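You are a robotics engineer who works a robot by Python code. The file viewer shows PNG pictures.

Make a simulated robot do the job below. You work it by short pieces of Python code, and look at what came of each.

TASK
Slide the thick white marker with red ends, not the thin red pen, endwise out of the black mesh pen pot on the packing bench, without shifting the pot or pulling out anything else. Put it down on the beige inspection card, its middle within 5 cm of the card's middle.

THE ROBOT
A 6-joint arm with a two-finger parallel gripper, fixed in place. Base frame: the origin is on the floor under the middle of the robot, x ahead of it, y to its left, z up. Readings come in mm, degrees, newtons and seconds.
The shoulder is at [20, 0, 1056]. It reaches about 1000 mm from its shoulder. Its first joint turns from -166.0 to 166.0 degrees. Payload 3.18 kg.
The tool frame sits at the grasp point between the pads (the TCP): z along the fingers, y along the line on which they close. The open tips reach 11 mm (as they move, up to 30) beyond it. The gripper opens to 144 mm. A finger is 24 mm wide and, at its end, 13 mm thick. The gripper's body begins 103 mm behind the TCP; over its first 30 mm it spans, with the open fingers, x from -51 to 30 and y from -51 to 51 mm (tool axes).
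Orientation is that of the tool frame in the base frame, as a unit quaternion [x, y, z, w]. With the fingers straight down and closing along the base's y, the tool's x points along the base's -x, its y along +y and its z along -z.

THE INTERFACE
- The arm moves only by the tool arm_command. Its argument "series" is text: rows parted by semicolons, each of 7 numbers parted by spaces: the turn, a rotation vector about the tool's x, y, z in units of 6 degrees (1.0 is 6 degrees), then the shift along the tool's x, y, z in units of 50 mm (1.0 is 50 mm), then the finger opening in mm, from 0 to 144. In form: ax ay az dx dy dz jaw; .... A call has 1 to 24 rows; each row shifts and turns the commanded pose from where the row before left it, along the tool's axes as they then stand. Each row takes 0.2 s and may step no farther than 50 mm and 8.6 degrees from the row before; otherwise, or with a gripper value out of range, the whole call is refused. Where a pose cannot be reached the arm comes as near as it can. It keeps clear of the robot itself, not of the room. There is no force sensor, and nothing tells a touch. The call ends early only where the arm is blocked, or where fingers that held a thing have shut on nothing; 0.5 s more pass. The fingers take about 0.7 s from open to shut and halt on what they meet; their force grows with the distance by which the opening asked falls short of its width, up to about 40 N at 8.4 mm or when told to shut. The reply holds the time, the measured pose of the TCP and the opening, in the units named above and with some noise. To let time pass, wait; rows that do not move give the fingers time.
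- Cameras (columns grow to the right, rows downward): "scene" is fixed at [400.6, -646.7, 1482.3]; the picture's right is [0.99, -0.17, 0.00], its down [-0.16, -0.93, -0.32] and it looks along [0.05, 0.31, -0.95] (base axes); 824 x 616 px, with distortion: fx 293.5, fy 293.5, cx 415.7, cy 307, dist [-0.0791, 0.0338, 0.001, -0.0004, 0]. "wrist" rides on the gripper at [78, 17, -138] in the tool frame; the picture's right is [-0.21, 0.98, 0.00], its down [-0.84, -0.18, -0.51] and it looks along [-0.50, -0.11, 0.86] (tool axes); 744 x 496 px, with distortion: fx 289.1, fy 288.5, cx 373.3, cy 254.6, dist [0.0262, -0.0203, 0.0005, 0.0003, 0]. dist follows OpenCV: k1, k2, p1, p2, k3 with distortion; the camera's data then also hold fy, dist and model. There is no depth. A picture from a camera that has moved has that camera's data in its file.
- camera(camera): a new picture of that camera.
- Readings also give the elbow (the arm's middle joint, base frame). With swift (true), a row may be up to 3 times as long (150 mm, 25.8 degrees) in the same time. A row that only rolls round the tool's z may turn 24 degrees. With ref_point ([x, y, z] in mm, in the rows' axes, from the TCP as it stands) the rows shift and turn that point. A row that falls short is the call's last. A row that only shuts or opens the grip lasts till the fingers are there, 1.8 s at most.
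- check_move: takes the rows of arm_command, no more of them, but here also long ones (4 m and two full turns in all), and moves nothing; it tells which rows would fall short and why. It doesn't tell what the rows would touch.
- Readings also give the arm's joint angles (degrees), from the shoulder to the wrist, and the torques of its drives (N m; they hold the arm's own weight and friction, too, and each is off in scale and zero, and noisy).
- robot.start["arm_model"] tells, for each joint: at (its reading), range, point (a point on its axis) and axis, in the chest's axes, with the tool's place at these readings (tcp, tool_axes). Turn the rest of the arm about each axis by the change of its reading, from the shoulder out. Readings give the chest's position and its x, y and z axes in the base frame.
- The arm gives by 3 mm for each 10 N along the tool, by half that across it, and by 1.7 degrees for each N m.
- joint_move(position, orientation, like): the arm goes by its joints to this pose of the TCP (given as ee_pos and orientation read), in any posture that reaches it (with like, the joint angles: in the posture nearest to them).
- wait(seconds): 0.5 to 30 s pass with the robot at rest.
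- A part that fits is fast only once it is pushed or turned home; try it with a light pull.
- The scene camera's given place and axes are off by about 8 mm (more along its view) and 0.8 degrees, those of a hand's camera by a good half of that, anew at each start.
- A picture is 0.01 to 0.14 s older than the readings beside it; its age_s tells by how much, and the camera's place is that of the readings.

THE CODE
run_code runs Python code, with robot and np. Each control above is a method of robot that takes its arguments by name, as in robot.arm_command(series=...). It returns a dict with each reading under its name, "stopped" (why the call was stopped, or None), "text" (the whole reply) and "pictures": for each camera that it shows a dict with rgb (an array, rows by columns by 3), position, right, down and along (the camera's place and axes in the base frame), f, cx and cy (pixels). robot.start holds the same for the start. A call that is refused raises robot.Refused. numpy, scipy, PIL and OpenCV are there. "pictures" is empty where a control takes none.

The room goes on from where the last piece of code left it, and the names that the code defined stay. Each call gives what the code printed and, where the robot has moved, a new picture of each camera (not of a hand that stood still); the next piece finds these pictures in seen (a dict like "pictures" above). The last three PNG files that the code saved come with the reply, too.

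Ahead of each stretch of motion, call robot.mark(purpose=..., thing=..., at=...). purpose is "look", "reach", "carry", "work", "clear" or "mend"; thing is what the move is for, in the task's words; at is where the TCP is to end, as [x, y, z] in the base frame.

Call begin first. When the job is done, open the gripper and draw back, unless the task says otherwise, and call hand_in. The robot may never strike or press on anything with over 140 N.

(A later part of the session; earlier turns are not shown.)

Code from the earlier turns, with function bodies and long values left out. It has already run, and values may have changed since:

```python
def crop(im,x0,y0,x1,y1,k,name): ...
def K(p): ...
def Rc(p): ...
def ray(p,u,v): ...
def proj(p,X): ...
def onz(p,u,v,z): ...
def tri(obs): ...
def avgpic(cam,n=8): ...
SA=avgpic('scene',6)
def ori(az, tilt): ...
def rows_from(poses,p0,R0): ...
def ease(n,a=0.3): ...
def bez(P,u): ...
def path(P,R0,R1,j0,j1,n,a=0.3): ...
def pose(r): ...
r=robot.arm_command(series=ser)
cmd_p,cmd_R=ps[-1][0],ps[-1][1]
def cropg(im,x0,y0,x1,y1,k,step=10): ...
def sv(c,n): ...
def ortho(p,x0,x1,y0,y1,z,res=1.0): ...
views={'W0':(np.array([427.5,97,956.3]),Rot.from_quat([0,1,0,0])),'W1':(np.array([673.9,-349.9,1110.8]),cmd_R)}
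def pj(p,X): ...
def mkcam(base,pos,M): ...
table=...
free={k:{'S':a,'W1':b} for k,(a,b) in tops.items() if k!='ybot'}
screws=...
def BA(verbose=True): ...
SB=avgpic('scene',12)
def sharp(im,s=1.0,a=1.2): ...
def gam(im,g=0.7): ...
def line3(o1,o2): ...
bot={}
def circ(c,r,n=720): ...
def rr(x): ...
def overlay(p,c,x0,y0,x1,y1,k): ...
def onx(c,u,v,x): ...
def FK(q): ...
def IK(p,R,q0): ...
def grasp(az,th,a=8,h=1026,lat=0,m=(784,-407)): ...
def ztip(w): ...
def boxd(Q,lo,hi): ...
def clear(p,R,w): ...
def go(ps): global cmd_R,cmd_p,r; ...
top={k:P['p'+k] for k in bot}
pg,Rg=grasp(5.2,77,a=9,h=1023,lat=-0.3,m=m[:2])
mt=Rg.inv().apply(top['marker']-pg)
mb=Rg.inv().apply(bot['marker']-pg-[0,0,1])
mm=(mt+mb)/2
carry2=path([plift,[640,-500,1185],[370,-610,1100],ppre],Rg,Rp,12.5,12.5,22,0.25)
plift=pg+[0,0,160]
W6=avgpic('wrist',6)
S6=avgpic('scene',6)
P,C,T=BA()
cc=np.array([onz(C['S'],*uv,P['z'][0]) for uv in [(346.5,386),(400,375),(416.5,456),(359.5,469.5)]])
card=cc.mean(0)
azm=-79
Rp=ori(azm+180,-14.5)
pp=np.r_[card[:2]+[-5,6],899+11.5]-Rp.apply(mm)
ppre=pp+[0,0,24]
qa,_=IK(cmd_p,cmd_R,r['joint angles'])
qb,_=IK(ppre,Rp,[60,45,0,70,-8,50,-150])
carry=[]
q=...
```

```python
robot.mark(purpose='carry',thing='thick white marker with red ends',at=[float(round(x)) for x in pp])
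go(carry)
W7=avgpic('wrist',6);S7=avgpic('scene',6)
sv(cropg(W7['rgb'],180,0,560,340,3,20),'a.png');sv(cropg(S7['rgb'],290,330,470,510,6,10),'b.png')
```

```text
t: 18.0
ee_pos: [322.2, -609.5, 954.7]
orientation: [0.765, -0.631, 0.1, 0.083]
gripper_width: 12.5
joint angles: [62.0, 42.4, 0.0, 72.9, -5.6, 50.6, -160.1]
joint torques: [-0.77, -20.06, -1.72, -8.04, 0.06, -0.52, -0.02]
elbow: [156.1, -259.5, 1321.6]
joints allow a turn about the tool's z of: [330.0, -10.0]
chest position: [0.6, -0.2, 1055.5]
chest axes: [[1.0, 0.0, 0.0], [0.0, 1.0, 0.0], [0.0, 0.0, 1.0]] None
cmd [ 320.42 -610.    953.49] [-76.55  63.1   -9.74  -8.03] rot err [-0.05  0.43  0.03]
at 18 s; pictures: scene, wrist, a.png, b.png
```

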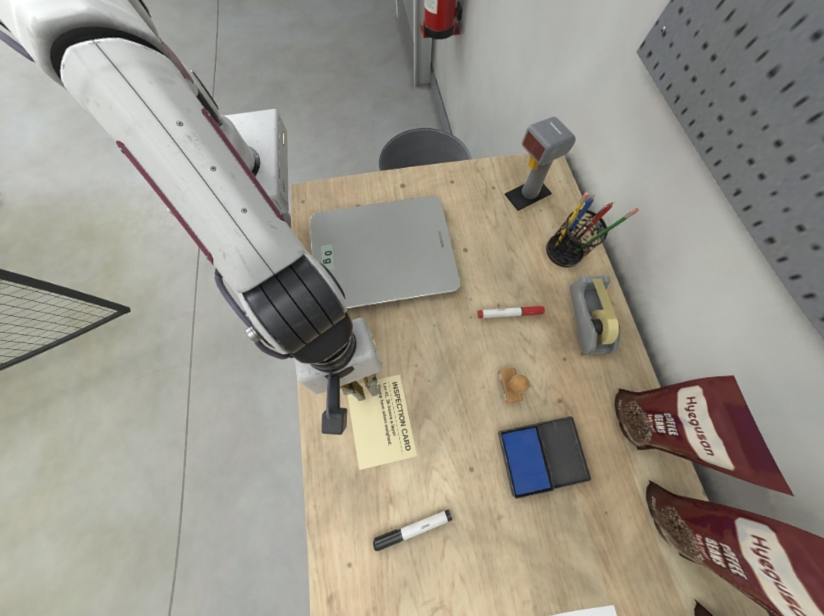

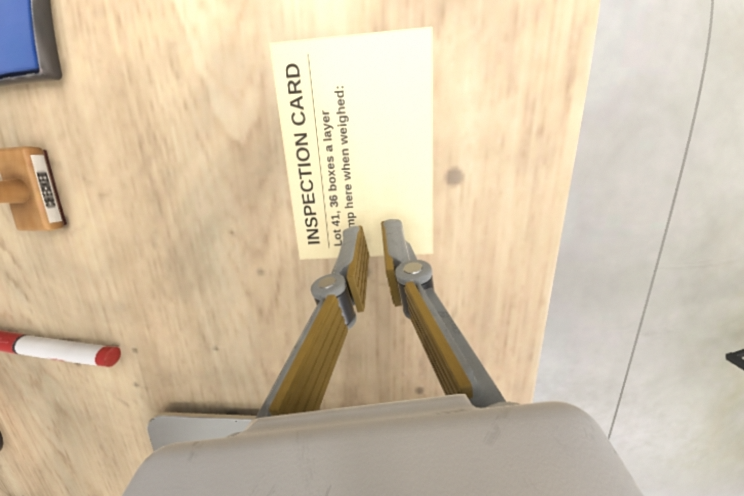

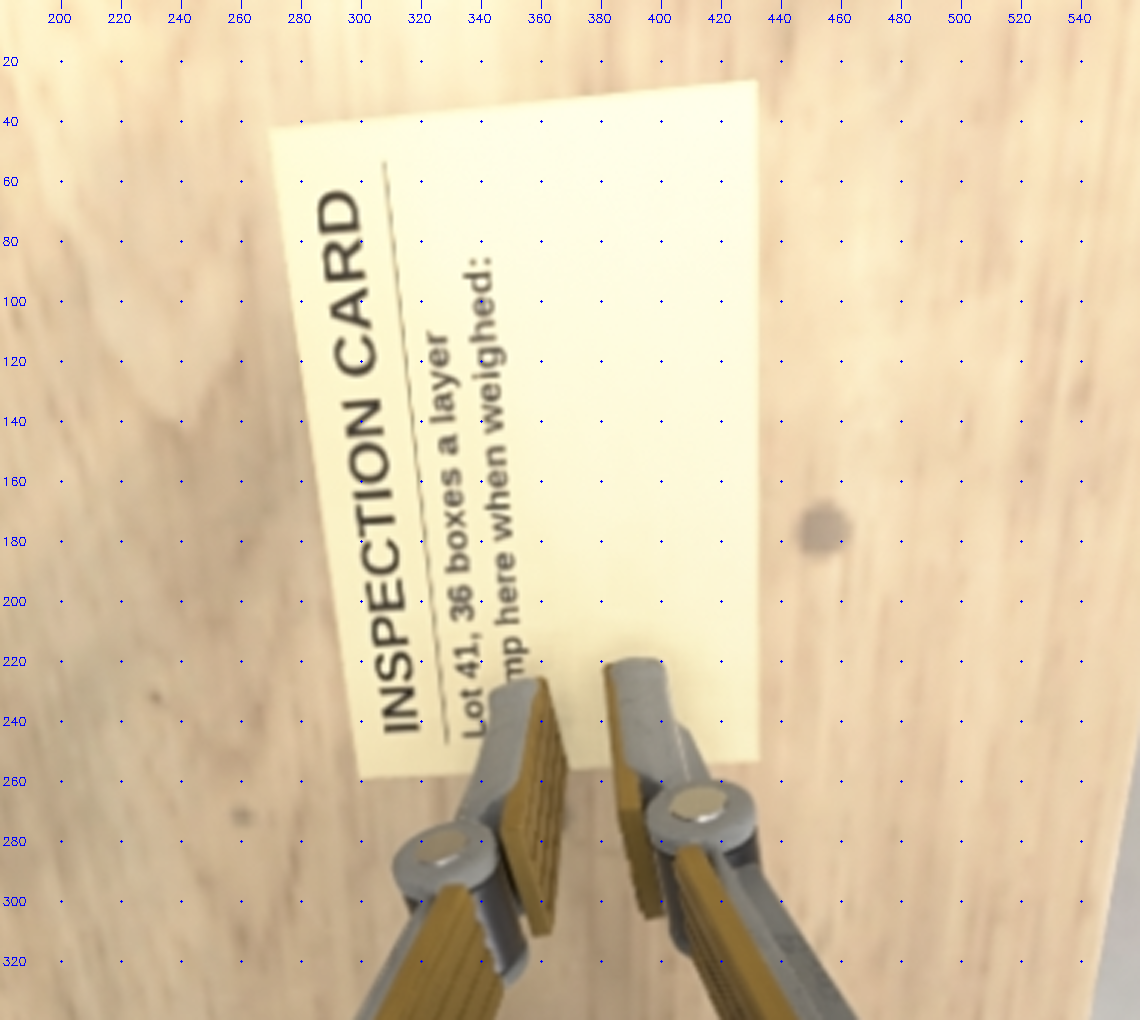

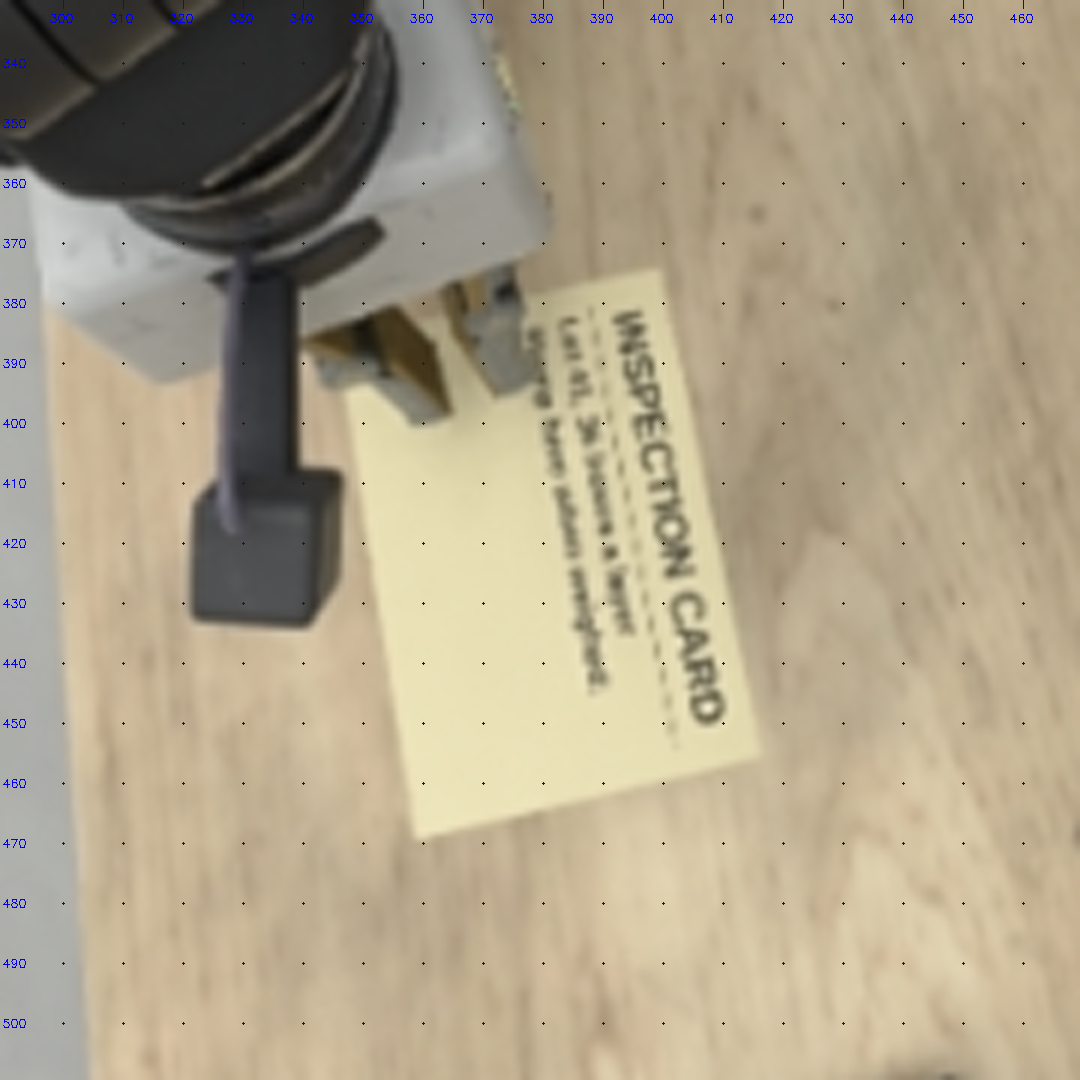

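```python
S7=avgpic('scene',10)
sv(np.hstack([cropg(SB['rgb'],450,180,650,420,4,20),cropg(S7['rgb'],450,180,650,420,4,20)]),'a.png')
sv(cropg(S7['rgb'],465,290,555,335,14,5),'b.png')
sv(cropg(W7['rgb'],0,310,160,400,8,10),'c.png')
```

```text
at 18 s; pictures: a.png, b.png, c.png
```

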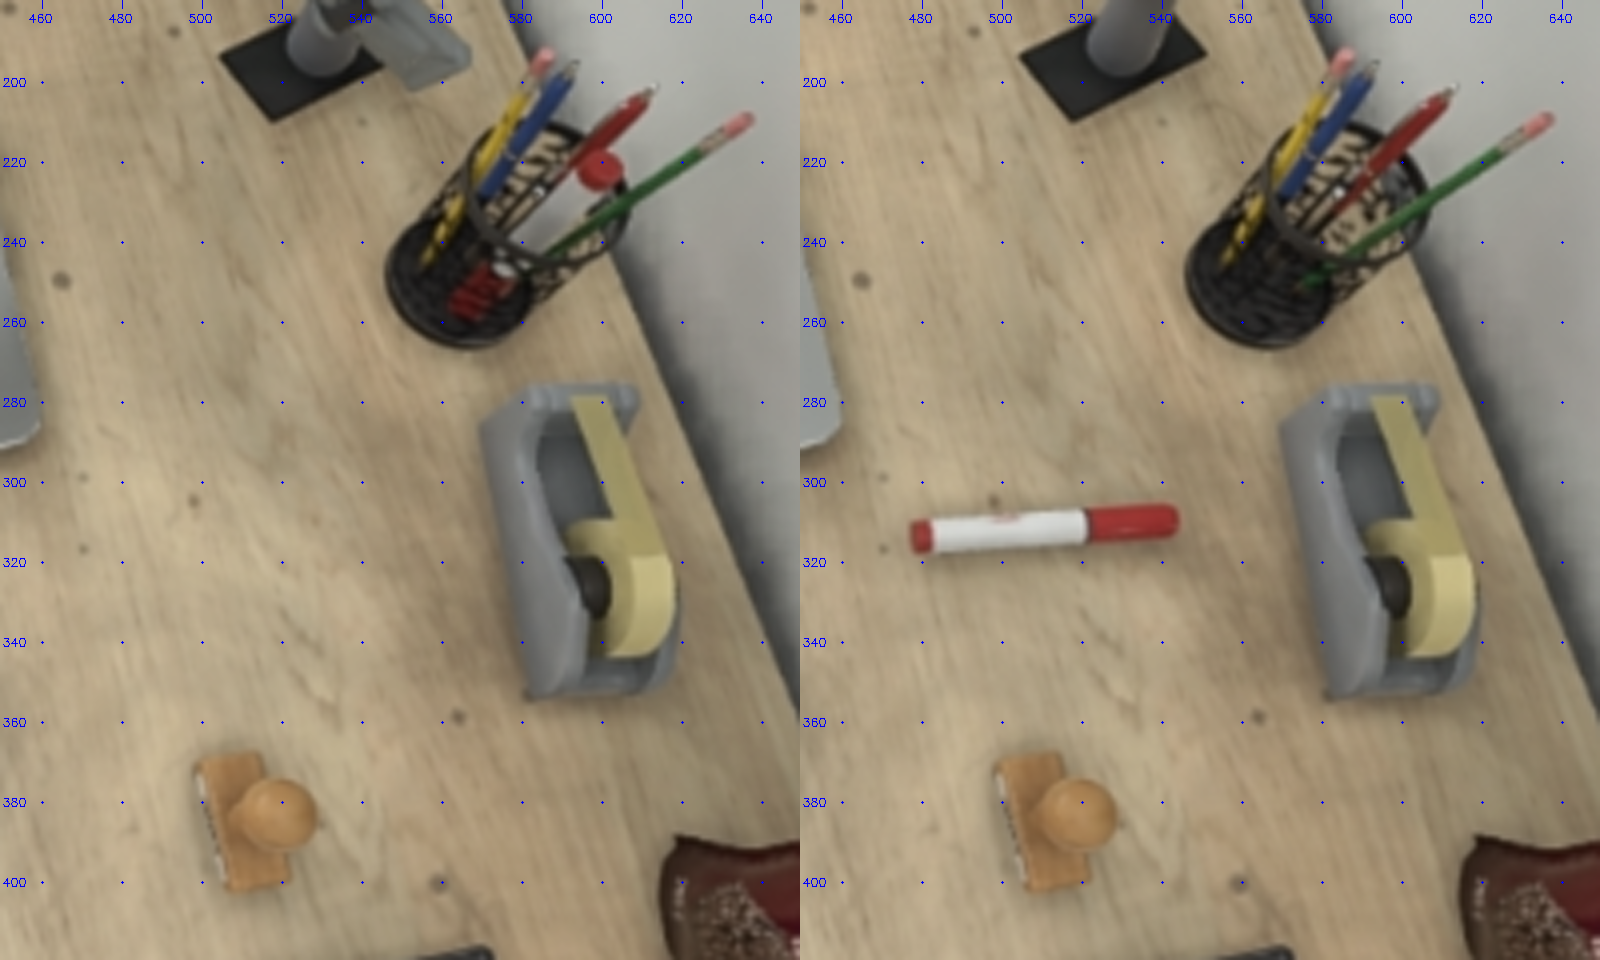

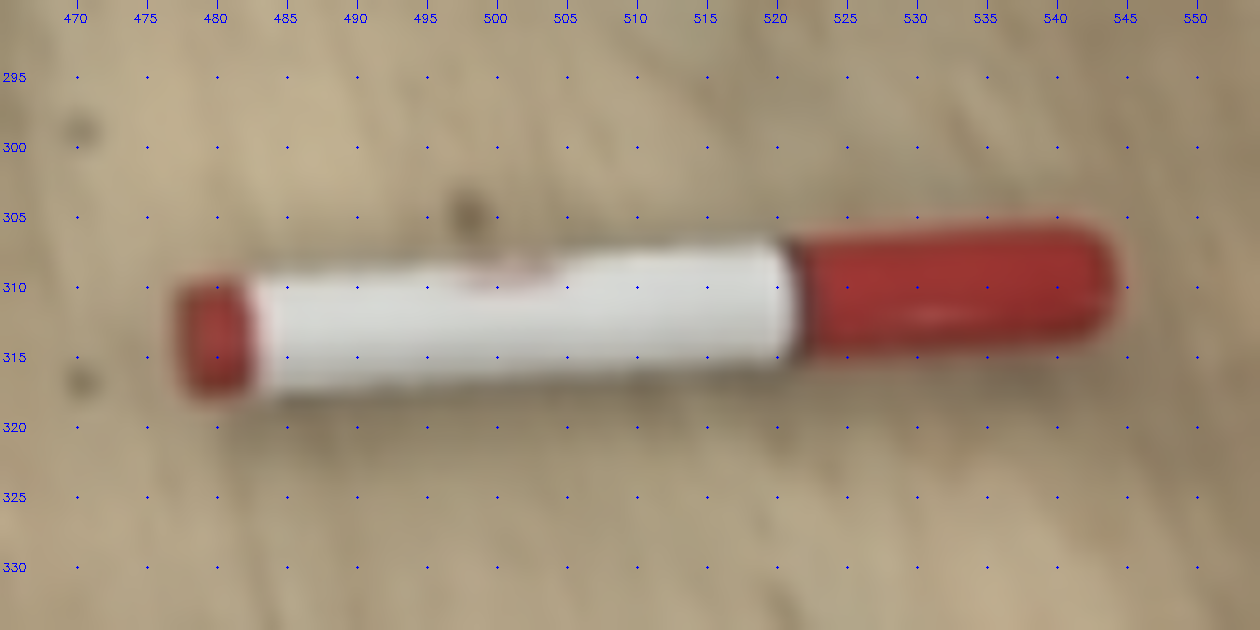

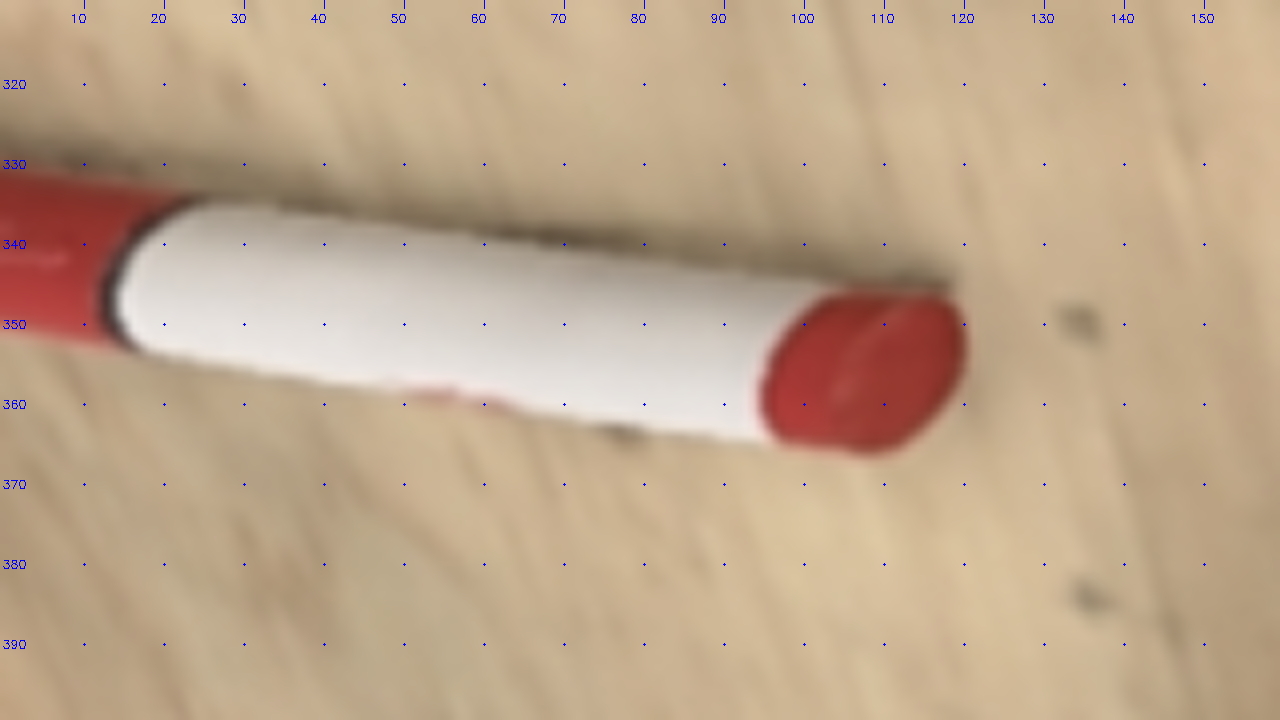

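```python
views['W7']=pose(r)
table.update(c2={'S':(399.8,374.3),'W7':(299.3,259)},c3={'S':(416.3,455.5),'W7':(269.7,42.3)},c4={'S':(358.8,469.3),'W7':(432,26)},
 k1={'S':(342.4,418),'W7':(454.3,176)},k2={'S':(415.6,365),'W7':(260,271.7)},k3={'S':(470.4,316.9),'W7':(134.5,349.7)},k4={'S':(470.3,298.9),'W7':(135.6,384.2)})
free['l_end']={'S':(478.2,313.7),'W7':(112,356.3)};free['l_ring']={'S':(520.3,311),'W7':(20.5,343.7)}
del free['h_ring']
P,C,T=BA();zt=P['z'][0]
e1=onz(C['S'],478.2,313.7,zt+8.5);e2=onz(C['S'],543,309.5,zt+9);mid=(e1+e2)/2;azl=np.degrees(np.arctan2(*(e2-e1)[[1,0]]))
print(e1,e2,mid,azl,np.linalg.norm(e2-e1))
cc=np.array([onz(C['W7'],*uv,zt) for uv in [(299.3,259),(269.7,42.3),(432,26),(432.5,253)]]);card=cc.mean(0);print(cc,card,np.linalg.norm(cc-np.roll(cc,1,0),axis=1))
for th in (24,26,28,30):
    R=ori(azl,th);t=np.radians(th)
    tip=np.r_[mid[:2],zt+1+12*np.sin(t)];p=tip-R.apply([0,0,29.5])
    print(th,p,IK(p,R,[45,50,0,65,20,50,-40])[0],IK(p-R.apply([0,0,45]),R,[45,50,0,65,20,50,-40])[0])
```

```text
S [  4.49  -2.97 -10.89  -0.57  -0.08   0.22] +- [1.81 1.25 1.23 0.12 0.17 0.1 ]
W [ 8.58  1.89 -6.44  0.48  0.06  0.03] +- [0.66 0.39 1.04 0.11 0.18 0.1 ]
z [899.29] +- [1.3]
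pad [11.37 56.08 12.5   3.96 12.79] +- [0.13 0.49 0.32 0.53 0.41]
scr [  20.99  -49.98 -158.21 -116.2 ] +- [0.2  0.77 0.94 0.96]
vW0 [ 0.56  0.06  0.41  0.09 -0.01 -0.04] +- [0.81 0.77 0.76 0.16 0.18 0.17]
vW1 [-0.04  0.04  0.22 -0.02  0.06 -0.19] +- [0.54 0.61 0.54 0.15 0.17 0.16]
vW2 [ 0.14  0.44  0.58  0.13 -0.03  0.11] +- [0.6  0.56 0.67 0.17 0.2  0.19]
vW6 [-0.56  0.01 -1.25 -0.12 -0.02 -0.08] +- [0.72 0.61 0.81 0.15 0.2  0.2 ]
vW7 [-0.17 -0.51 -0.19  0.04 -0.02  0.04] +- [0.75 0.78 0.7  0.2  0.23 0.15]
fW1 [22.83 27.74  0.77] +- [0.18 1.14 0.15]
fW0 [72.3   9.04  0.82] +- [0.37 1.09 0.17]
fW2 [14.62 27.7   0.86] +- [0.18 1.14 0.16]
pmarker [ 782.84 -406.6  1038.41] +- [1.51 0.72 1.01]
pgreen [ 823.27 -413.36 1074.28] +- [1.61 0.79 1.  ]
pyellow [ 748.16 -369.43 1074.33] +- [1.59 0.86 1.03]
pred [ 817.27 -373.12 1045.64] +- [1.69 0.77 1.1 ]
pblue [ 785.41 -355.58 1045.57] +- [1.49 0.71 0.98]
ppeg [ 874.79 -153.93 1151.69] +- [2.06 1.62 1.12]
pscrew [ 874.53 -177.6  1191.47] +- [1.85 1.43 1.06]
pblack [ 756.68 -407.52 1045.42] +- [1.4  0.69 0.93]
ph_top [ 781.26 -407.93 1198.22] +- [1.46 0.75 0.98]
ph_cap [ 784.28 -405.36 1063.74] +- [2.38 0.86 1.5 ]
pl_end [ 559.58 -503.4   906.76] +- [1.97 1.46 2.24]
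pl_ring [ 645.11 -514.13  910.34] +- [2.35 1.39 2.24]
{'pW': array([ 2.45,  0.54, -1.43,  1.21,  0.16,  0.07]), 'fW11b-': array([0.87, 2.12]), 'fW01b-': array([-0.94, -2.01]), 'wW2': array([1.84, 0.57]), 'fSW21t+': array([-1.93,  0.53])} 40.84151868605909
[ 559.4  -503.92  907.79] [ 693.45 -517.79  908.29] [ 626.42 -510.86  908.04] -5.90589359658826 134.7594334523231
[[ 385.35 -593.22  899.29]
 [ 392.84 -741.47  899.29]
 [ 288.12 -746.92  899.29]
 [ 280.64 -599.05  899.29]] [ 336.74 -670.17  899.29] [104.87 148.44 104.86 148.06]
24 [ 614.49 -509.62  932.12] [ 45.7   60.16   0.    43.62  17.75  58.61 -46.74] [ 46.69  55.26   0.    46.65  17.74  60.68 -47.14]
26 [ 613.56 -509.53  932.07] [ 46.2   58.46   0.    47.81  20.23  55.06 -49.23] [ 47.28  53.44   0.    51.11  20.2   57.04 -49.69]
28 [ 612.65 -509.43  931.97] [ 46.7   57.02   0.    51.51  22.95  51.86 -51.96] [ 47.89  51.9    0.    55.07  22.91  53.75 -52.5 ]
30 [ 611.75 -509.34  931.84] [ 47.2   55.8    0.    54.85  25.94  48.95 -54.98] [ 48.49  50.57   0.    58.65  25.9   50.76 -55.6 ]
at 18 s; pictures: none, as the robot has not moved
```

```python
th=28;Rm=ori(azl,th);ul=(e2-e1)/np.linalg.norm(e2-e1)
pm=np.r_[mid[:2]+6*ul[:2],zt+0.7+12*np.sin(np.radians(th))]-Rm.apply([0,0,28.5]);pm_pre=pm-Rm.apply([0,0,40])
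def jpath(p1,R1,qguess,n,bump,jaw,a=0.25):
    qa,_=IK(cmd_p,cmd_R,r['joint angles']);qb,_=IK(p1,R1,qguess);out=[];q=qa;Q=[]
    for u in ease(n,a):
        p,R,_=FK(qa+(qb-qa)*u);p=p+np.array(bump(u));q,e=IK(p,R,q);out.append((p,R,jaw));Q.append(q)
    out[-1]=(p1,R1,jaw);return out,np.array(Q)
ps,Q=jpath(pm_pre,Rm,[47,52,0,55,23,53,-52],14,lambda u:[0,0,25*np.sin(np.pi*u**0.7)],42)
for (a,b,c),q in zip(ps,Q): print(a,q,a+b.apply([108,20,-150]))
chk=robot.check_move(series=rows_from(ps,cmd_p,cmd_R))['text'];print(chk)
st=np.array([[float(x) for x in row.split()] for row in rows_from(ps,cmd_p,cmd_R).split(';')]);print(np.linalg.norm(st[:,:3],axis=1).max()*6,np.linalg.norm(st[:,3:6],axis=1).max()*50)
if 'every row' in chk and Q[:,5].max()<54.6 and np.linalg.norm(st[:,:3],axis=1).max()*6<8.55:
    robot.mark(purpose='mend',thing='thick white marker with red ends',at=[float(round(x)) for x in pm])
    go(ps)
```

```text
[ 323.37 -609.53  956.58] [  62.04   42.56    0.     72.05   -5.03   51.56 -159.27] [ 313.65 -679.34 1128.62]
[ 334.76 -607.59  962.5 ] [  61.45   42.68    0.     70.76   -3.88   52.5  -155.02] [ 313.99 -677.92 1133.34]
[ 356.65 -603.38  969.5 ] [  60.33   43.17    0.     68.62   -1.77   53.71 -146.73] [ 315.01 -673.21 1136.69]
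[ 383.41 -597.36  974.62] [  58.95   43.98    0.     66.27    0.74   54.72 -136.48] [ 317.37 -663.96 1135.14]
[ 410.34 -590.29  977.3 ] [  57.56   44.93    0.     64.15    3.24   55.34 -126.1 ] [ 321.58 -650.87 1129.01]
[ 437.16 -582.23  978.12] [  56.17   45.98    0.     62.23    5.75   55.66 -115.73] [ 328.15 -634.21 1119.47]
[ 463.81 -573.17  977.56] [  54.78   47.09    0.     60.48    8.28   55.74 -105.39] [ 337.47 -614.27 1107.62]
[ 490.23 -563.1   976.02] [ 53.4   48.26   0.    58.88  10.85  55.62 -95.12] [ 349.81 -591.43 1094.53]
[ 516.35 -552.04  973.85] [ 52.01  49.45   0.    57.38  13.46  55.37 -84.93] [ 365.26 -566.14 1081.27]
[ 542.12 -540.    971.39] [ 50.62  50.67   0.    55.96  16.13  55.04 -74.83] [ 383.78 -538.91 1068.83]
[ 567.26 -527.08  968.95] [ 49.24  51.88   0.    54.59  18.83  54.67 -64.9 ] [ 405.   -510.55 1058.19]
[ 587.43 -515.84  967.14] [ 48.12  52.87   0.    53.49  21.07  54.37 -56.86] [ 424.22 -486.81 1051.3 ]
[ 597.75 -509.76  966.31] [ 47.53  53.39   0.    52.92  22.24  54.22 -52.7 ] [ 434.78 -474.41 1048.48]
[ 600.4  -508.16  966.11] [ 47.38  53.52   0.    52.77  22.55  54.18 -51.63] [ 437.56 -471.21 1047.85]
every row is in reach
10.733983868070606 28.548824844466015
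at 18 s; pictures: scene, wrist
```

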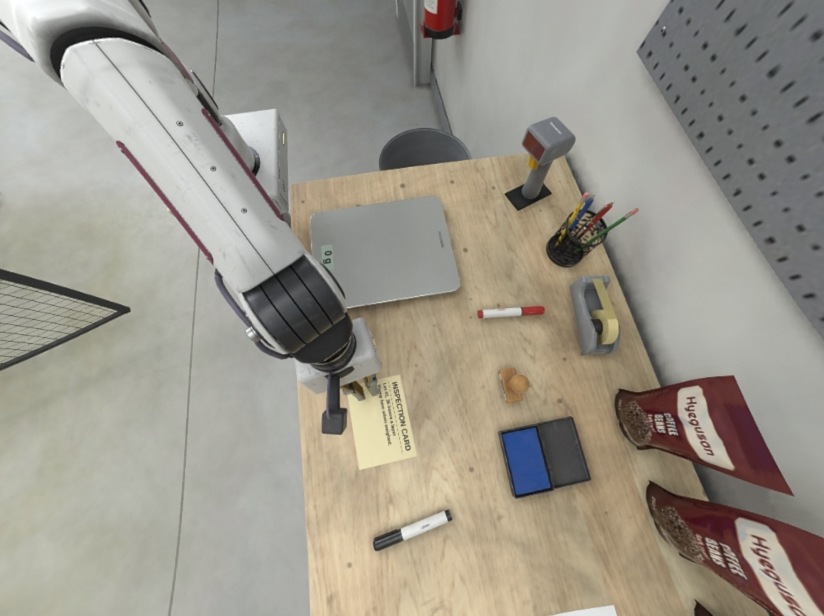

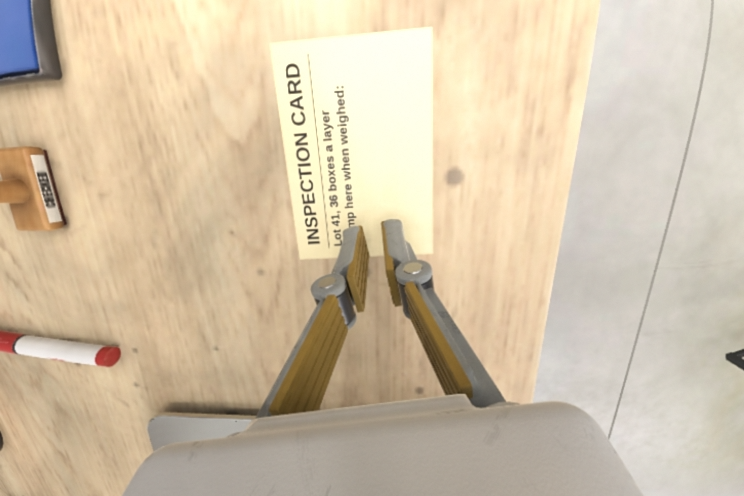

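```python
ps,Q=jpath(pm_pre,ori(azl,29),[47,52,0,55,23,53,-52],18,lambda u:[0,0,15*np.sin(np.pi*u**0.8)],42,0.22)
st=np.array([[float(x) for x in row.split()] for row in rows_from(ps,cmd_p,cmd_R).split(';')]);print(np.linalg.norm(st[:,:3],axis=1).max()*6,Q[:,5].max())
if Q[:,5].max()<54.6 and np.linalg.norm(st[:,:3],axis=1).max()*6<8.55:
    robot.mark(purpose='mend',thing='thick white marker with red ends',at=[float(round(x)) for x in pm])
    go(ps)
    W8=avgpic('wrist',6);S8=avgpic('scene',6)
    sv(cropg(W8['rgb'],260,60,490,330,4,10),'a.png');sv(cropg(S8['rgb'],430,250,570,350,8,10),'b.png')
```

```text
8.07048482558514 53.841716431428345
t: 22.0
ee_pos: [601.9, -507.0, 965.8]
orientation: [0.048, 0.968, -0.013, 0.247]
gripper_width: 42.3
joint angles: [47.4, 53.1, 0.0, 54.1, 23.7, 52.8, -52.8]
joint torques: [-0.78, -22.29, -1.85, -8.85, 0.54, -0.42, -0.02]
elbow: [249.4, -248.5, 1260.7]
joints allow a turn about the tool's z of: [220.0, -120.0]
chest position: [0.6, -0.2, 1055.5]
chest axes: [[1.0, 0.0, 0.0], [0.0, 1.0, 0.0], [0.0, 0.0, 1.0]] None
cmd [ 600.4  -508.16  966.11] [ 4.99 96.69 -1.29 25.  ] rot err [-0.03  0.37 -0.22]
at 22 s; pictures: scene, wrist, a.png, b.png
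```

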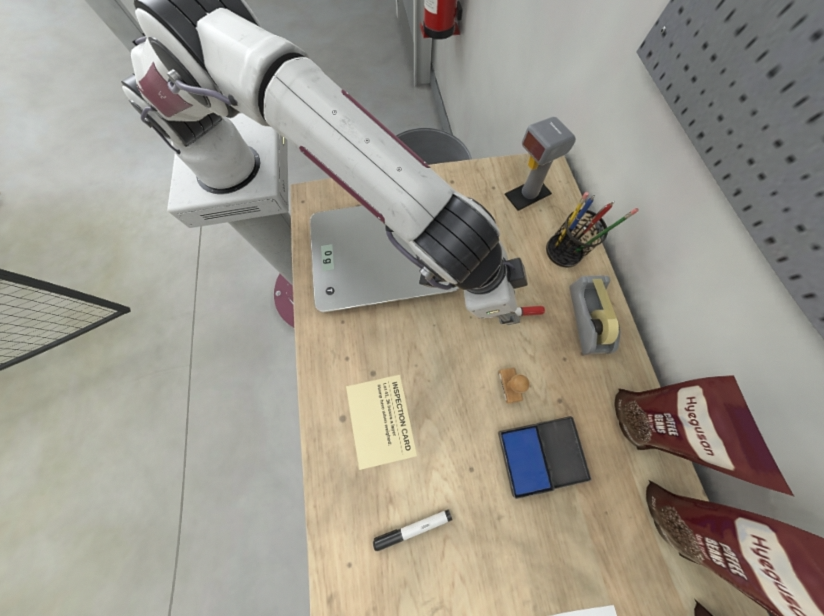

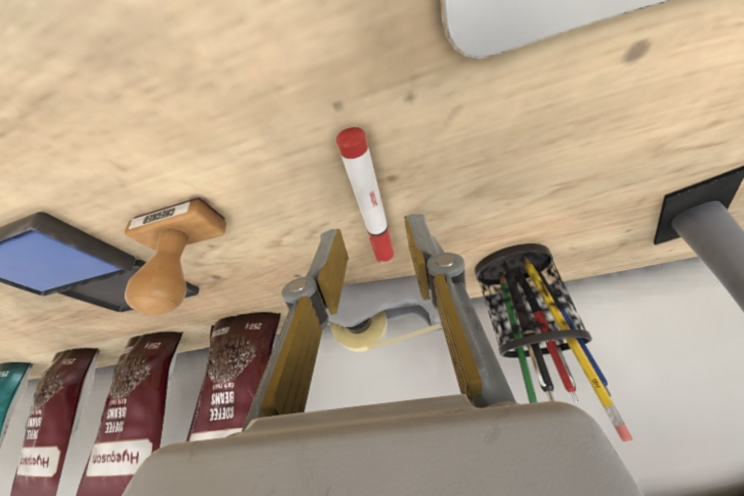

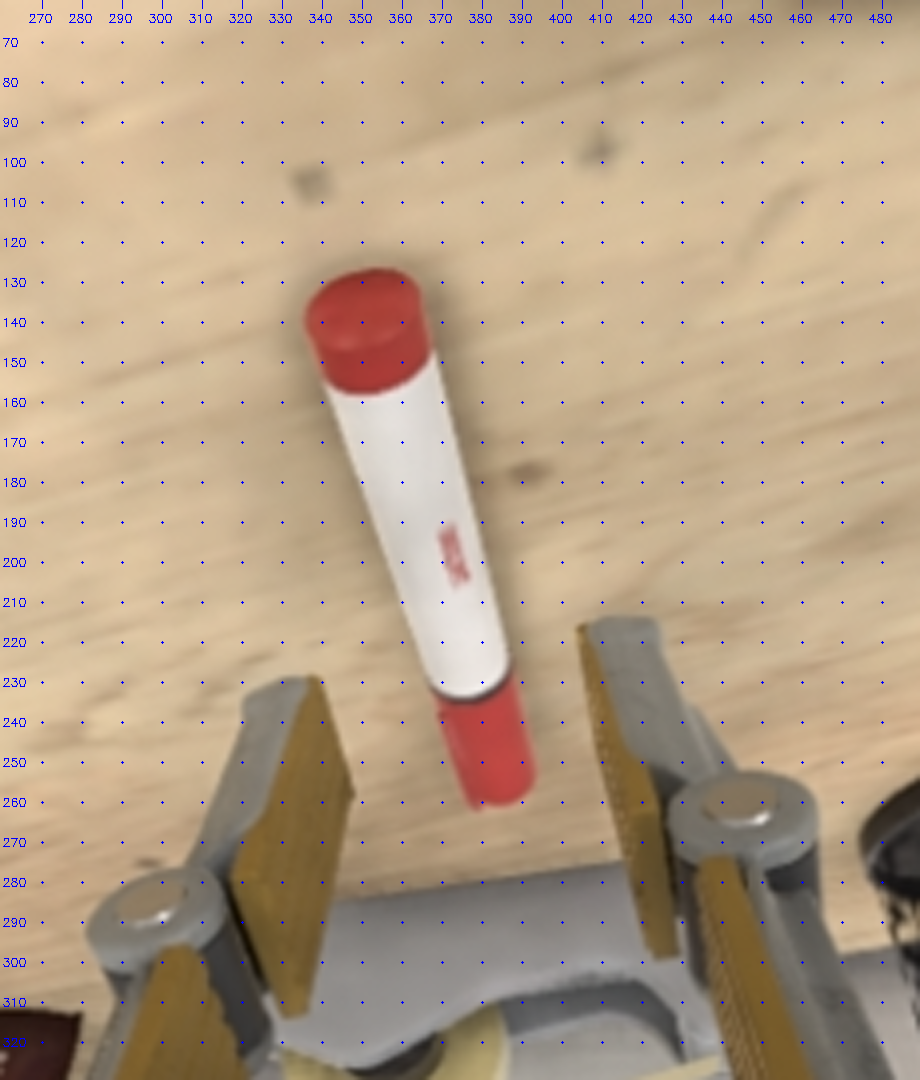

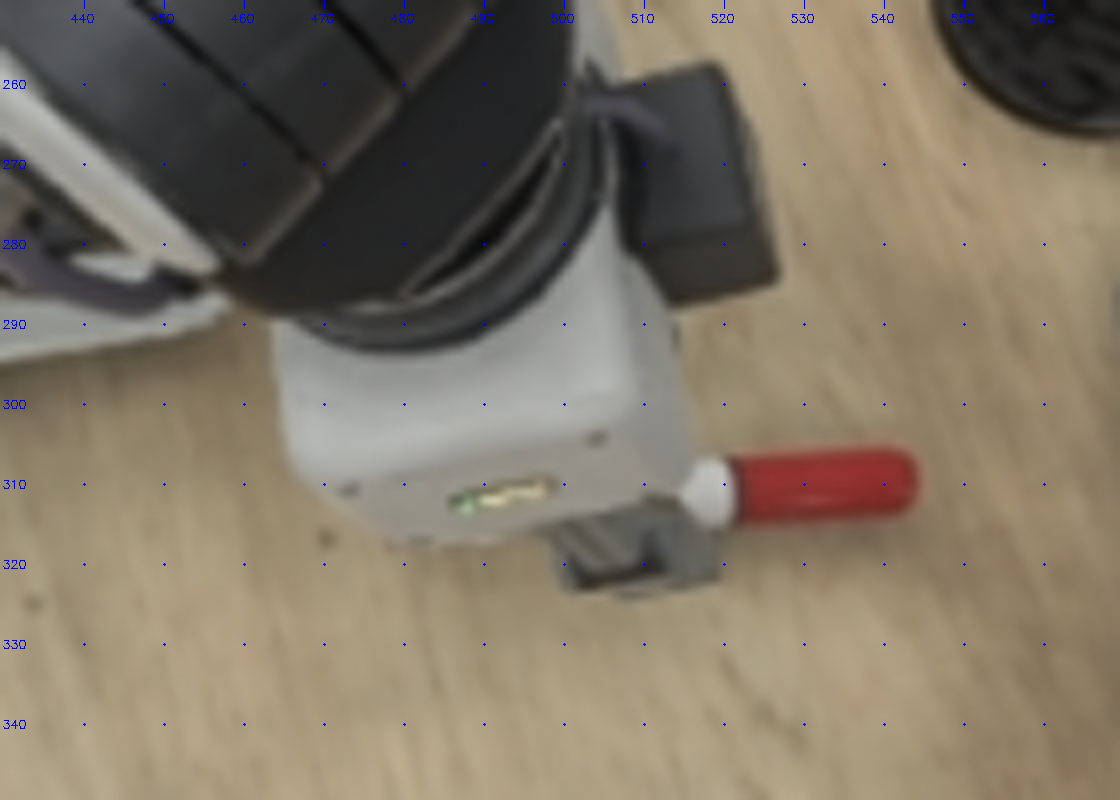

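```python
views['W8']=pose(r)
table['k3']['W8']=(337,105.3);table['k4']['W8']=(409.3,97);table['k5']={'S':(497.9,304.9),'W8':(391.3,177.5)};table['G']['W8']=(636.5,50.5)
free['l_end']['W8']=(350.2,136.5);free['l_ring']['W8']=(376.8,227.5)
P,C,T=BA(False);zt=P['z'][0];print(zt,P['fW1'],P['pl_end'],P['pl_ring'],P['vW8'],P['W'])
off=T['W8'][0]-cmd_p;print('off',off)
e1=P['pl_end'];ul=P['pl_ring']-e1;ul[2]=0;ul/=np.linalg.norm(ul);mid=e1+67.5*ul;azl=np.degrees(np.arctan2(ul[1],ul[0]));print(mid,azl)
tipz=P['fW1'][1]+0.8
Rm=ori(azl,th)
pm=np.r_[mid[:2]+5*ul[:2],zt+0.7+12*np.sin(np.radians(th))]-Rm.apply([0,0,tipz]);print(pm)
pmc=pm-off*[1,1,0.5]
if np.linalg.norm(mid[:2]-[626.4,-510.9])<5 and abs(zt-899.3)<2.5:
    robot.mark(purpose='mend',thing='thick white marker with red ends',at=[float(round(x)) for x in pm])
    go(path([cmd_p,pmc],cmd_R,Rm,42,42,6,0.35)+[(pmc,Rm,0)])
    W9=avgpic('wrist',6)
    sv(cropg(W9['rgb'],280,120,470,330,5,10),'a.png')
```

```text
899.3720832642963 [22.88 27.8   0.78] [ 559.44 -503.82  907.57] [ 646.78 -513.26  909.29] [-0.75 -0.23 -0.11  0.05 -0.04 -0.01] [ 8.97  1.9  -6.57  0.48 -0.01  0.02]
off [ 0.75  0.93 -0.42]
[ 626.55 -511.07  907.57] -6.167559920359982
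[ 618.17 -510.17  930.96]
t: 24.6
ee_pos: [617.4, -511.1, 931.8]
orientation: [0.053, 0.968, -0.013, 0.244]
gripper_width: 16.7
joint angles: [46.5, 57.9, 0.0, 50.1, 22.9, 52.0, -51.3]
joint torques: [-0.84, -23.66, -1.7, -8.62, 0.51, -0.57, -0.01]
elbow: [260.7, -255.3, 1233.6]
joints allow a turn about the tool's z of: [220.0, -120.0]
chest position: [0.6, -0.2, 1055.5]
chest axes: [[1.0, 0.0, 0.0], [0.0, 1.0, 0.0], [0.0, 0.0, 1.0]] None
cmd [ 617.42 -511.1   931.17] [ 5.22 96.89 -1.3  24.16] rot err [ 0.01 -0.29  0.1 ]
at 25 s; pictures: scene, wrist, a.png
```

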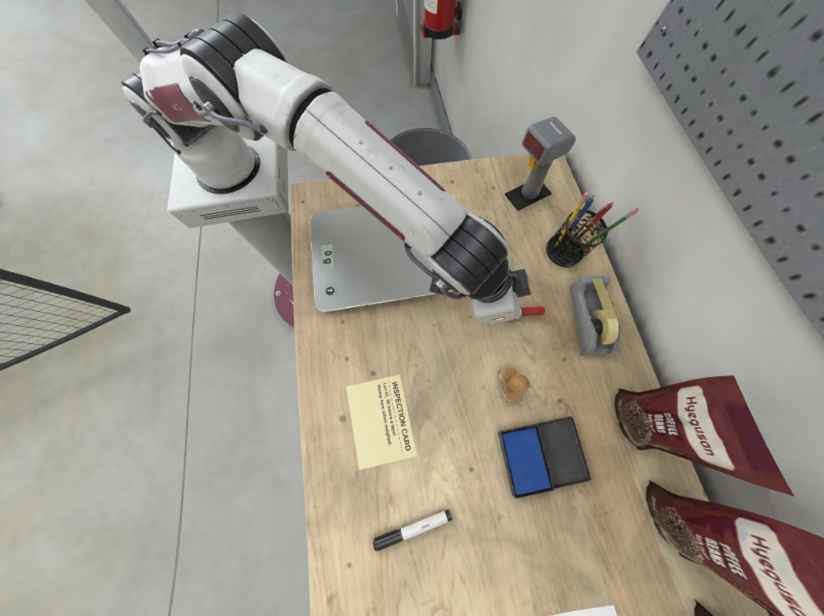

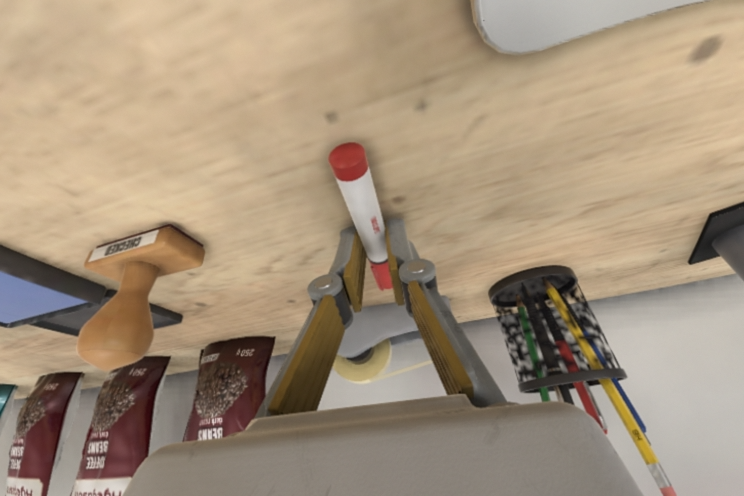

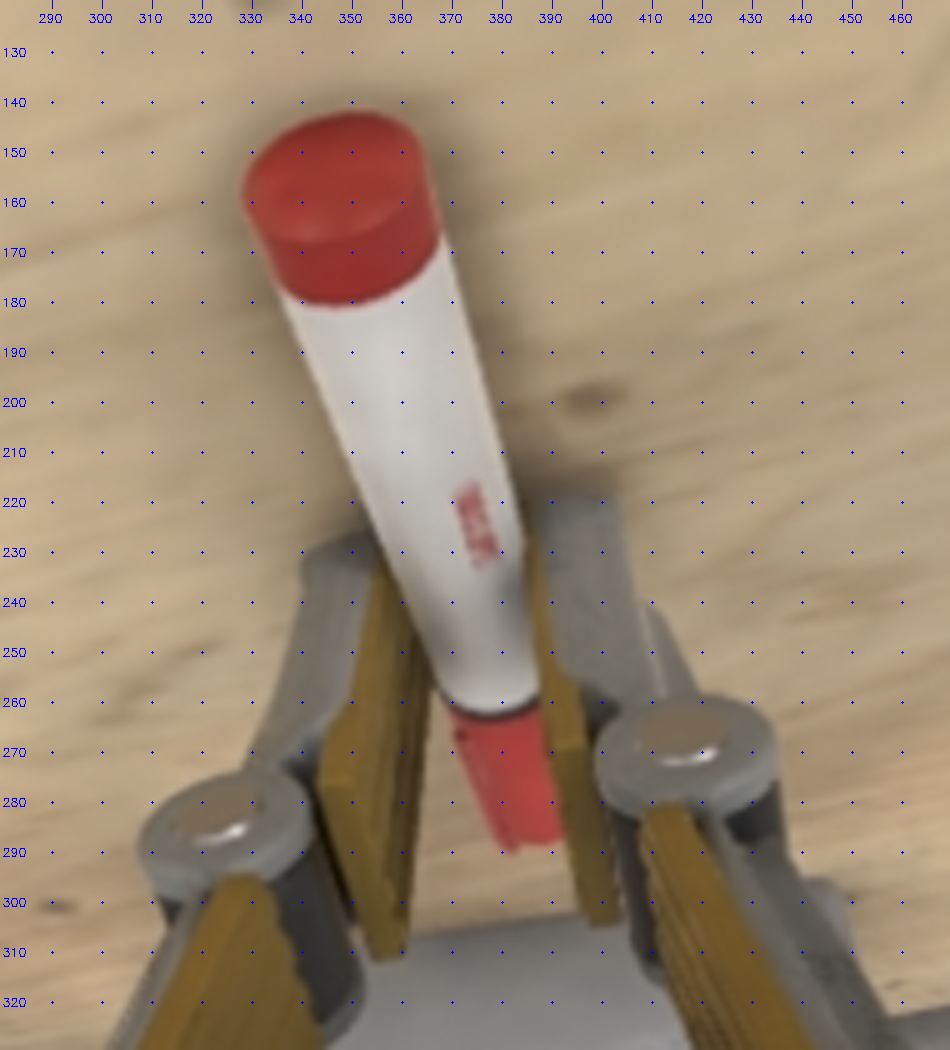

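```python
pa,Ra=pose(r);mloc=Ra.inv().apply(np.r_[mid[:2],zt+8.7]-pa);mloc[1]=0;uloc=Ra.inv().apply(ul)
card=np.mean([onz(C['W7'],*uv,zt) for uv in [(299.3,259),(269.7,42.3),(432,26),(432.5,253)]],0)
Rp=ori(-72,28);pp=card-Rp.apply(mloc);pp[2]=cmd_p[2]+1.2;print(card,mloc,pp)
sm=lambda x:(lambda t:t*t*(3-2*t))(np.clip(x,0,1))
n=22;ps=[];q=np.array(r['joint angles']);Q=[]
for i in range(1,n+1):
    t=i/n;u=sm((t-0.08)/0.80);h=28*sm(t/0.24)*sm((1-t)/0.27)
    p=bez([cmd_p,[440,-520,cmd_p[2]],pp],u)+[0,0,h];R=ori(azl+(-72-azl)*u,28);q,e=IK(p,R,q);Q.append(q);ps.append((p,R,0))
    print(p,q[5].round(1),p+R.apply(mloc+67*uloc),p+R.apply(mloc-67*uloc))
if np.array(Q)[:,5].max()<54.8:
    robot.mark(purpose='carry',thing='thick white marker with red ends',at=[float(round(x)) for x in pp])
    go(ps)
    W10=avgpic('wrist',6)
    sv(np.hstack([cropg(W9['rgb'],280,120,470,330,4,10),cropg(W10['rgb'],280,120,470,330,4,10)]),'a.png')
```

```text
[ 337.02 -670.07  899.37] [ 3.24  0.   25.2 ] [ 334.25 -661.54  932.37]
[ 617.42 -511.1   933.8 ] 52.8 [ 692.96 -519.16  909.68] [ 559.71 -504.97  910.37]
[ 617.22 -511.11  940.18] 53.5 [ 692.75 -519.21  916.06] [ 559.52 -504.94  916.74]
[ 612.4  -511.38  948.01] 53.2 [ 687.79 -520.67  923.9 ] [ 554.8  -504.31  924.58]
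[ 601.78 -512.15  955.03] 51.5 [ 676.81 -524.06  930.91] [ 544.46 -503.08  931.6 ]
[ 586.34 -513.74  958.95] 48.6 [ 660.66 -529.48  934.83] [ 529.56 -501.74  935.52]
[ 567.09 -516.53  959.19] 45.1 [ 640.22 -537.1   935.08] [ 511.22 -500.85  935.76]
[ 545.04 -520.92  959.22] 41.5 [ 616.37 -547.05  935.1 ] [ 490.54 -500.98  935.79]
[ 521.18 -527.23  959.27] 38.2 [ 590.   -559.39  935.15] [ 468.59 -502.68  935.83]
[ 496.41 -535.66  959.33] 35.4 [ 561.97 -574.04  935.21] [ 446.32 -506.37  935.9 ]
[ 471.58 -546.29  959.41] 33.1 [ 533.14 -590.8   935.3 ] [ 424.53 -512.31  935.98]
[ 447.41 -558.98  959.51] 31.4 [ 504.33 -609.29  935.4 ] [ 403.91 -520.57  936.08]
[ 424.53 -573.42  959.63] 30.4 [ 476.33 -628.99  935.51] [ 384.95 -530.99  936.2 ]
[ 403.48 -589.09  959.76] 30.0 [ 449.89 -649.23  935.64] [ 368.01 -543.16  936.33]
[ 384.67 -605.29  959.89] 30.3 [ 425.69 -669.23  935.78] [ 353.32 -556.46  936.46]
[ 368.45 -621.16  960.03] 31.0 [ 404.34 -688.11  935.91] [ 341.   -570.03  936.59]
[ 355.08 -635.74  960.15] 32.0 [ 386.42 -704.94  936.03] [ 331.12 -582.88  936.72]
[ 344.81 -647.96  958.37] 32.8 [ 372.42 -718.73  934.25] [ 323.69 -593.9   934.94]
[ 337.86 -656.77  953.32] 33.0 [ 362.84 -728.51  929.2 ] [ 318.75 -601.97  929.89]
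[ 334.51 -661.19  946.58] 32.6 [ 358.19 -733.37  922.46] [ 316.4  -606.06  923.14]
[ 334.25 -661.54  939.75] 31.8 [ 357.82 -733.76  915.64] [ 316.21 -606.38  916.32]
[ 334.25 -661.54  934.48] 31.2 [ 357.82 -733.76  910.36] [ 316.21 -606.38  911.05]
[ 334.25 -661.54  932.37] 30.9 [ 357.82 -733.76  908.25] [ 316.21 -606.38  908.94]
t: 29.5
ee_pos: [334.0, -661.6, 932.7]
orientation: [0.569, 0.785, -0.144, 0.197]
gripper_width: 16.7
joint angles: [63.0, 44.1, 0.0, 77.8, -8.6, 30.4, 15.0]
joint torques: [-0.99, -20.07, -1.68, -8.61, 0.13, -1.01, 0.0]
elbow: [158.2, -270.1, 1311.4]
joints allow a turn about the tool's z of: [150.0, -180.0]
chest position: [0.6, -0.2, 1055.5]
chest axes: [[1.0, 0.0, 0.0], [0.0, 1.0, 0.0], [0.0, 0.0, 1.0]] None
cmd [ 334.25 -661.54  932.37] [ 57.03  78.5  -14.22  19.57] rot err [ 0.05 -0.25 -0.14]
at 29 s; pictures: scene, wrist, a.png
```

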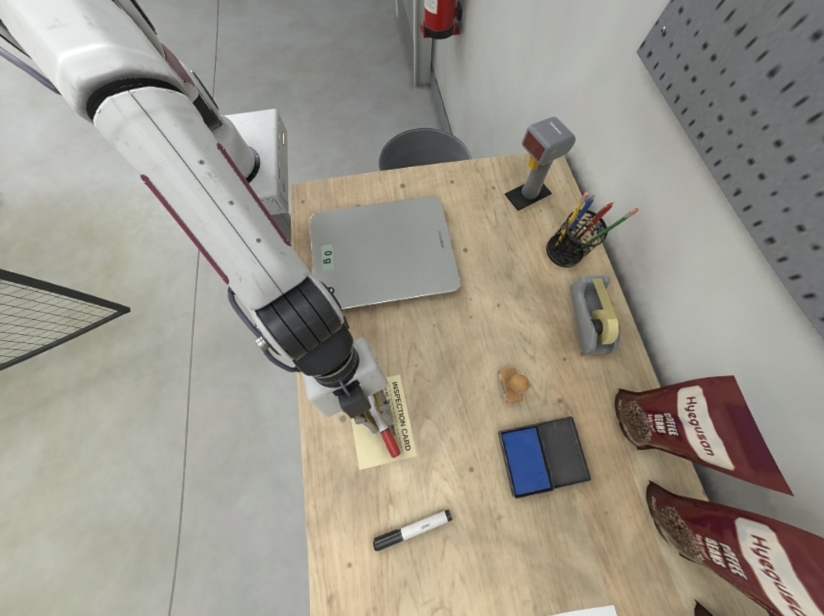

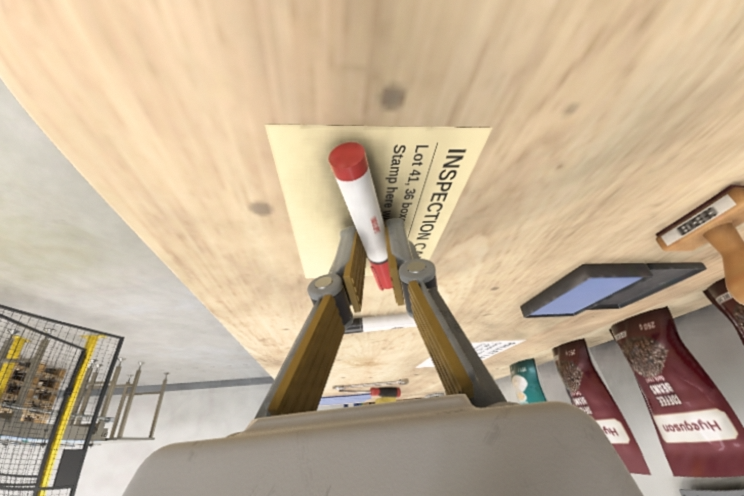

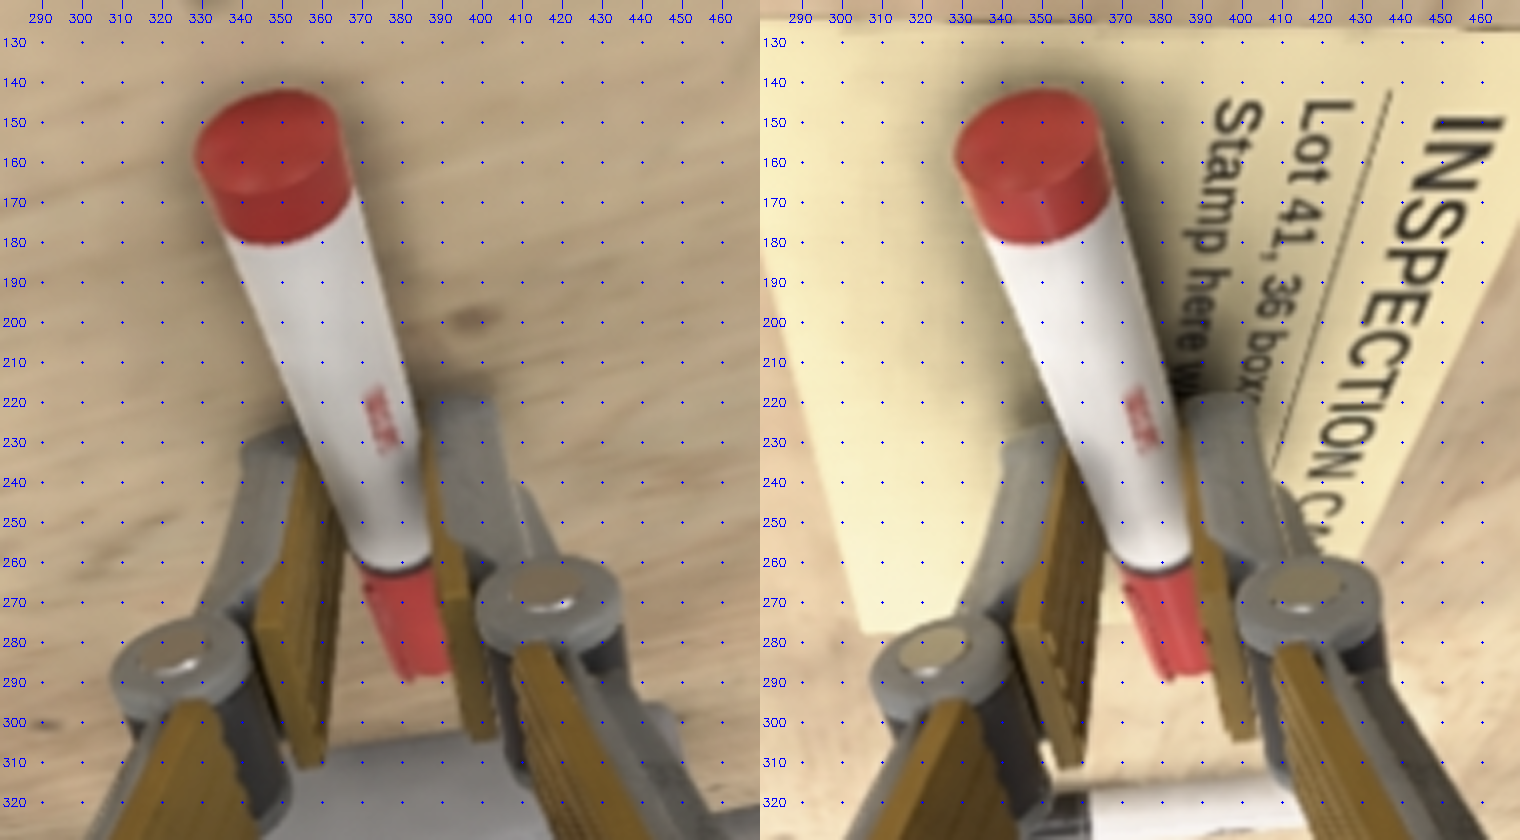

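```python
pend=cmd_p-cmd_R.apply([0,0,135])
robot.mark(purpose='clear',thing='thick white marker with red ends',at=[float(round(x)) for x in pend])
go([(cmd_p,cmd_R,42)]+path([cmd_p,pend],cmd_R,cmd_R,42,70,7,0.35))
W11=avgpic('wrist',6);S11=avgpic('scene',8)
sv(cropg(S11['rgb'],320,360,450,490,8,10),'a.png')
sv(np.hstack([cropg(SA['rgb'],330,110,680,570,2,50),cropg(S11['rgb'],330,110,680,570,2,50)]),'b.png')
```

```text
t: 32.0
ee_pos: [314.5, -600.7, 1052.1]
orientation: [0.569, 0.786, -0.142, 0.198]
gripper_width: 68.9
joint angles: [62.1, 28.3, 0.0, 85.2, -7.2, 38.8, 14.2]
joint torques: [-1.0, -16.61, -1.72, -8.9, 0.14, -0.76, -0.01]
elbow: [122.7, -195.2, 1387.9]
joints allow a turn about the tool's z of: [150.0, -180.0]
chest position: [0.6, -0.2, 1055.5]
chest axes: [[1.0, 0.0, 0.0], [0.0, 1.0, 0.0], [0.0, 0.0, 1.0]] None
cmd [ 314.66 -601.26 1051.57] [ 57.03  78.5  -14.22  19.57] rot err [-0.21 -0.19 -0.14]
at 32 s; pictures: scene, wrist, a.png, b.png
```

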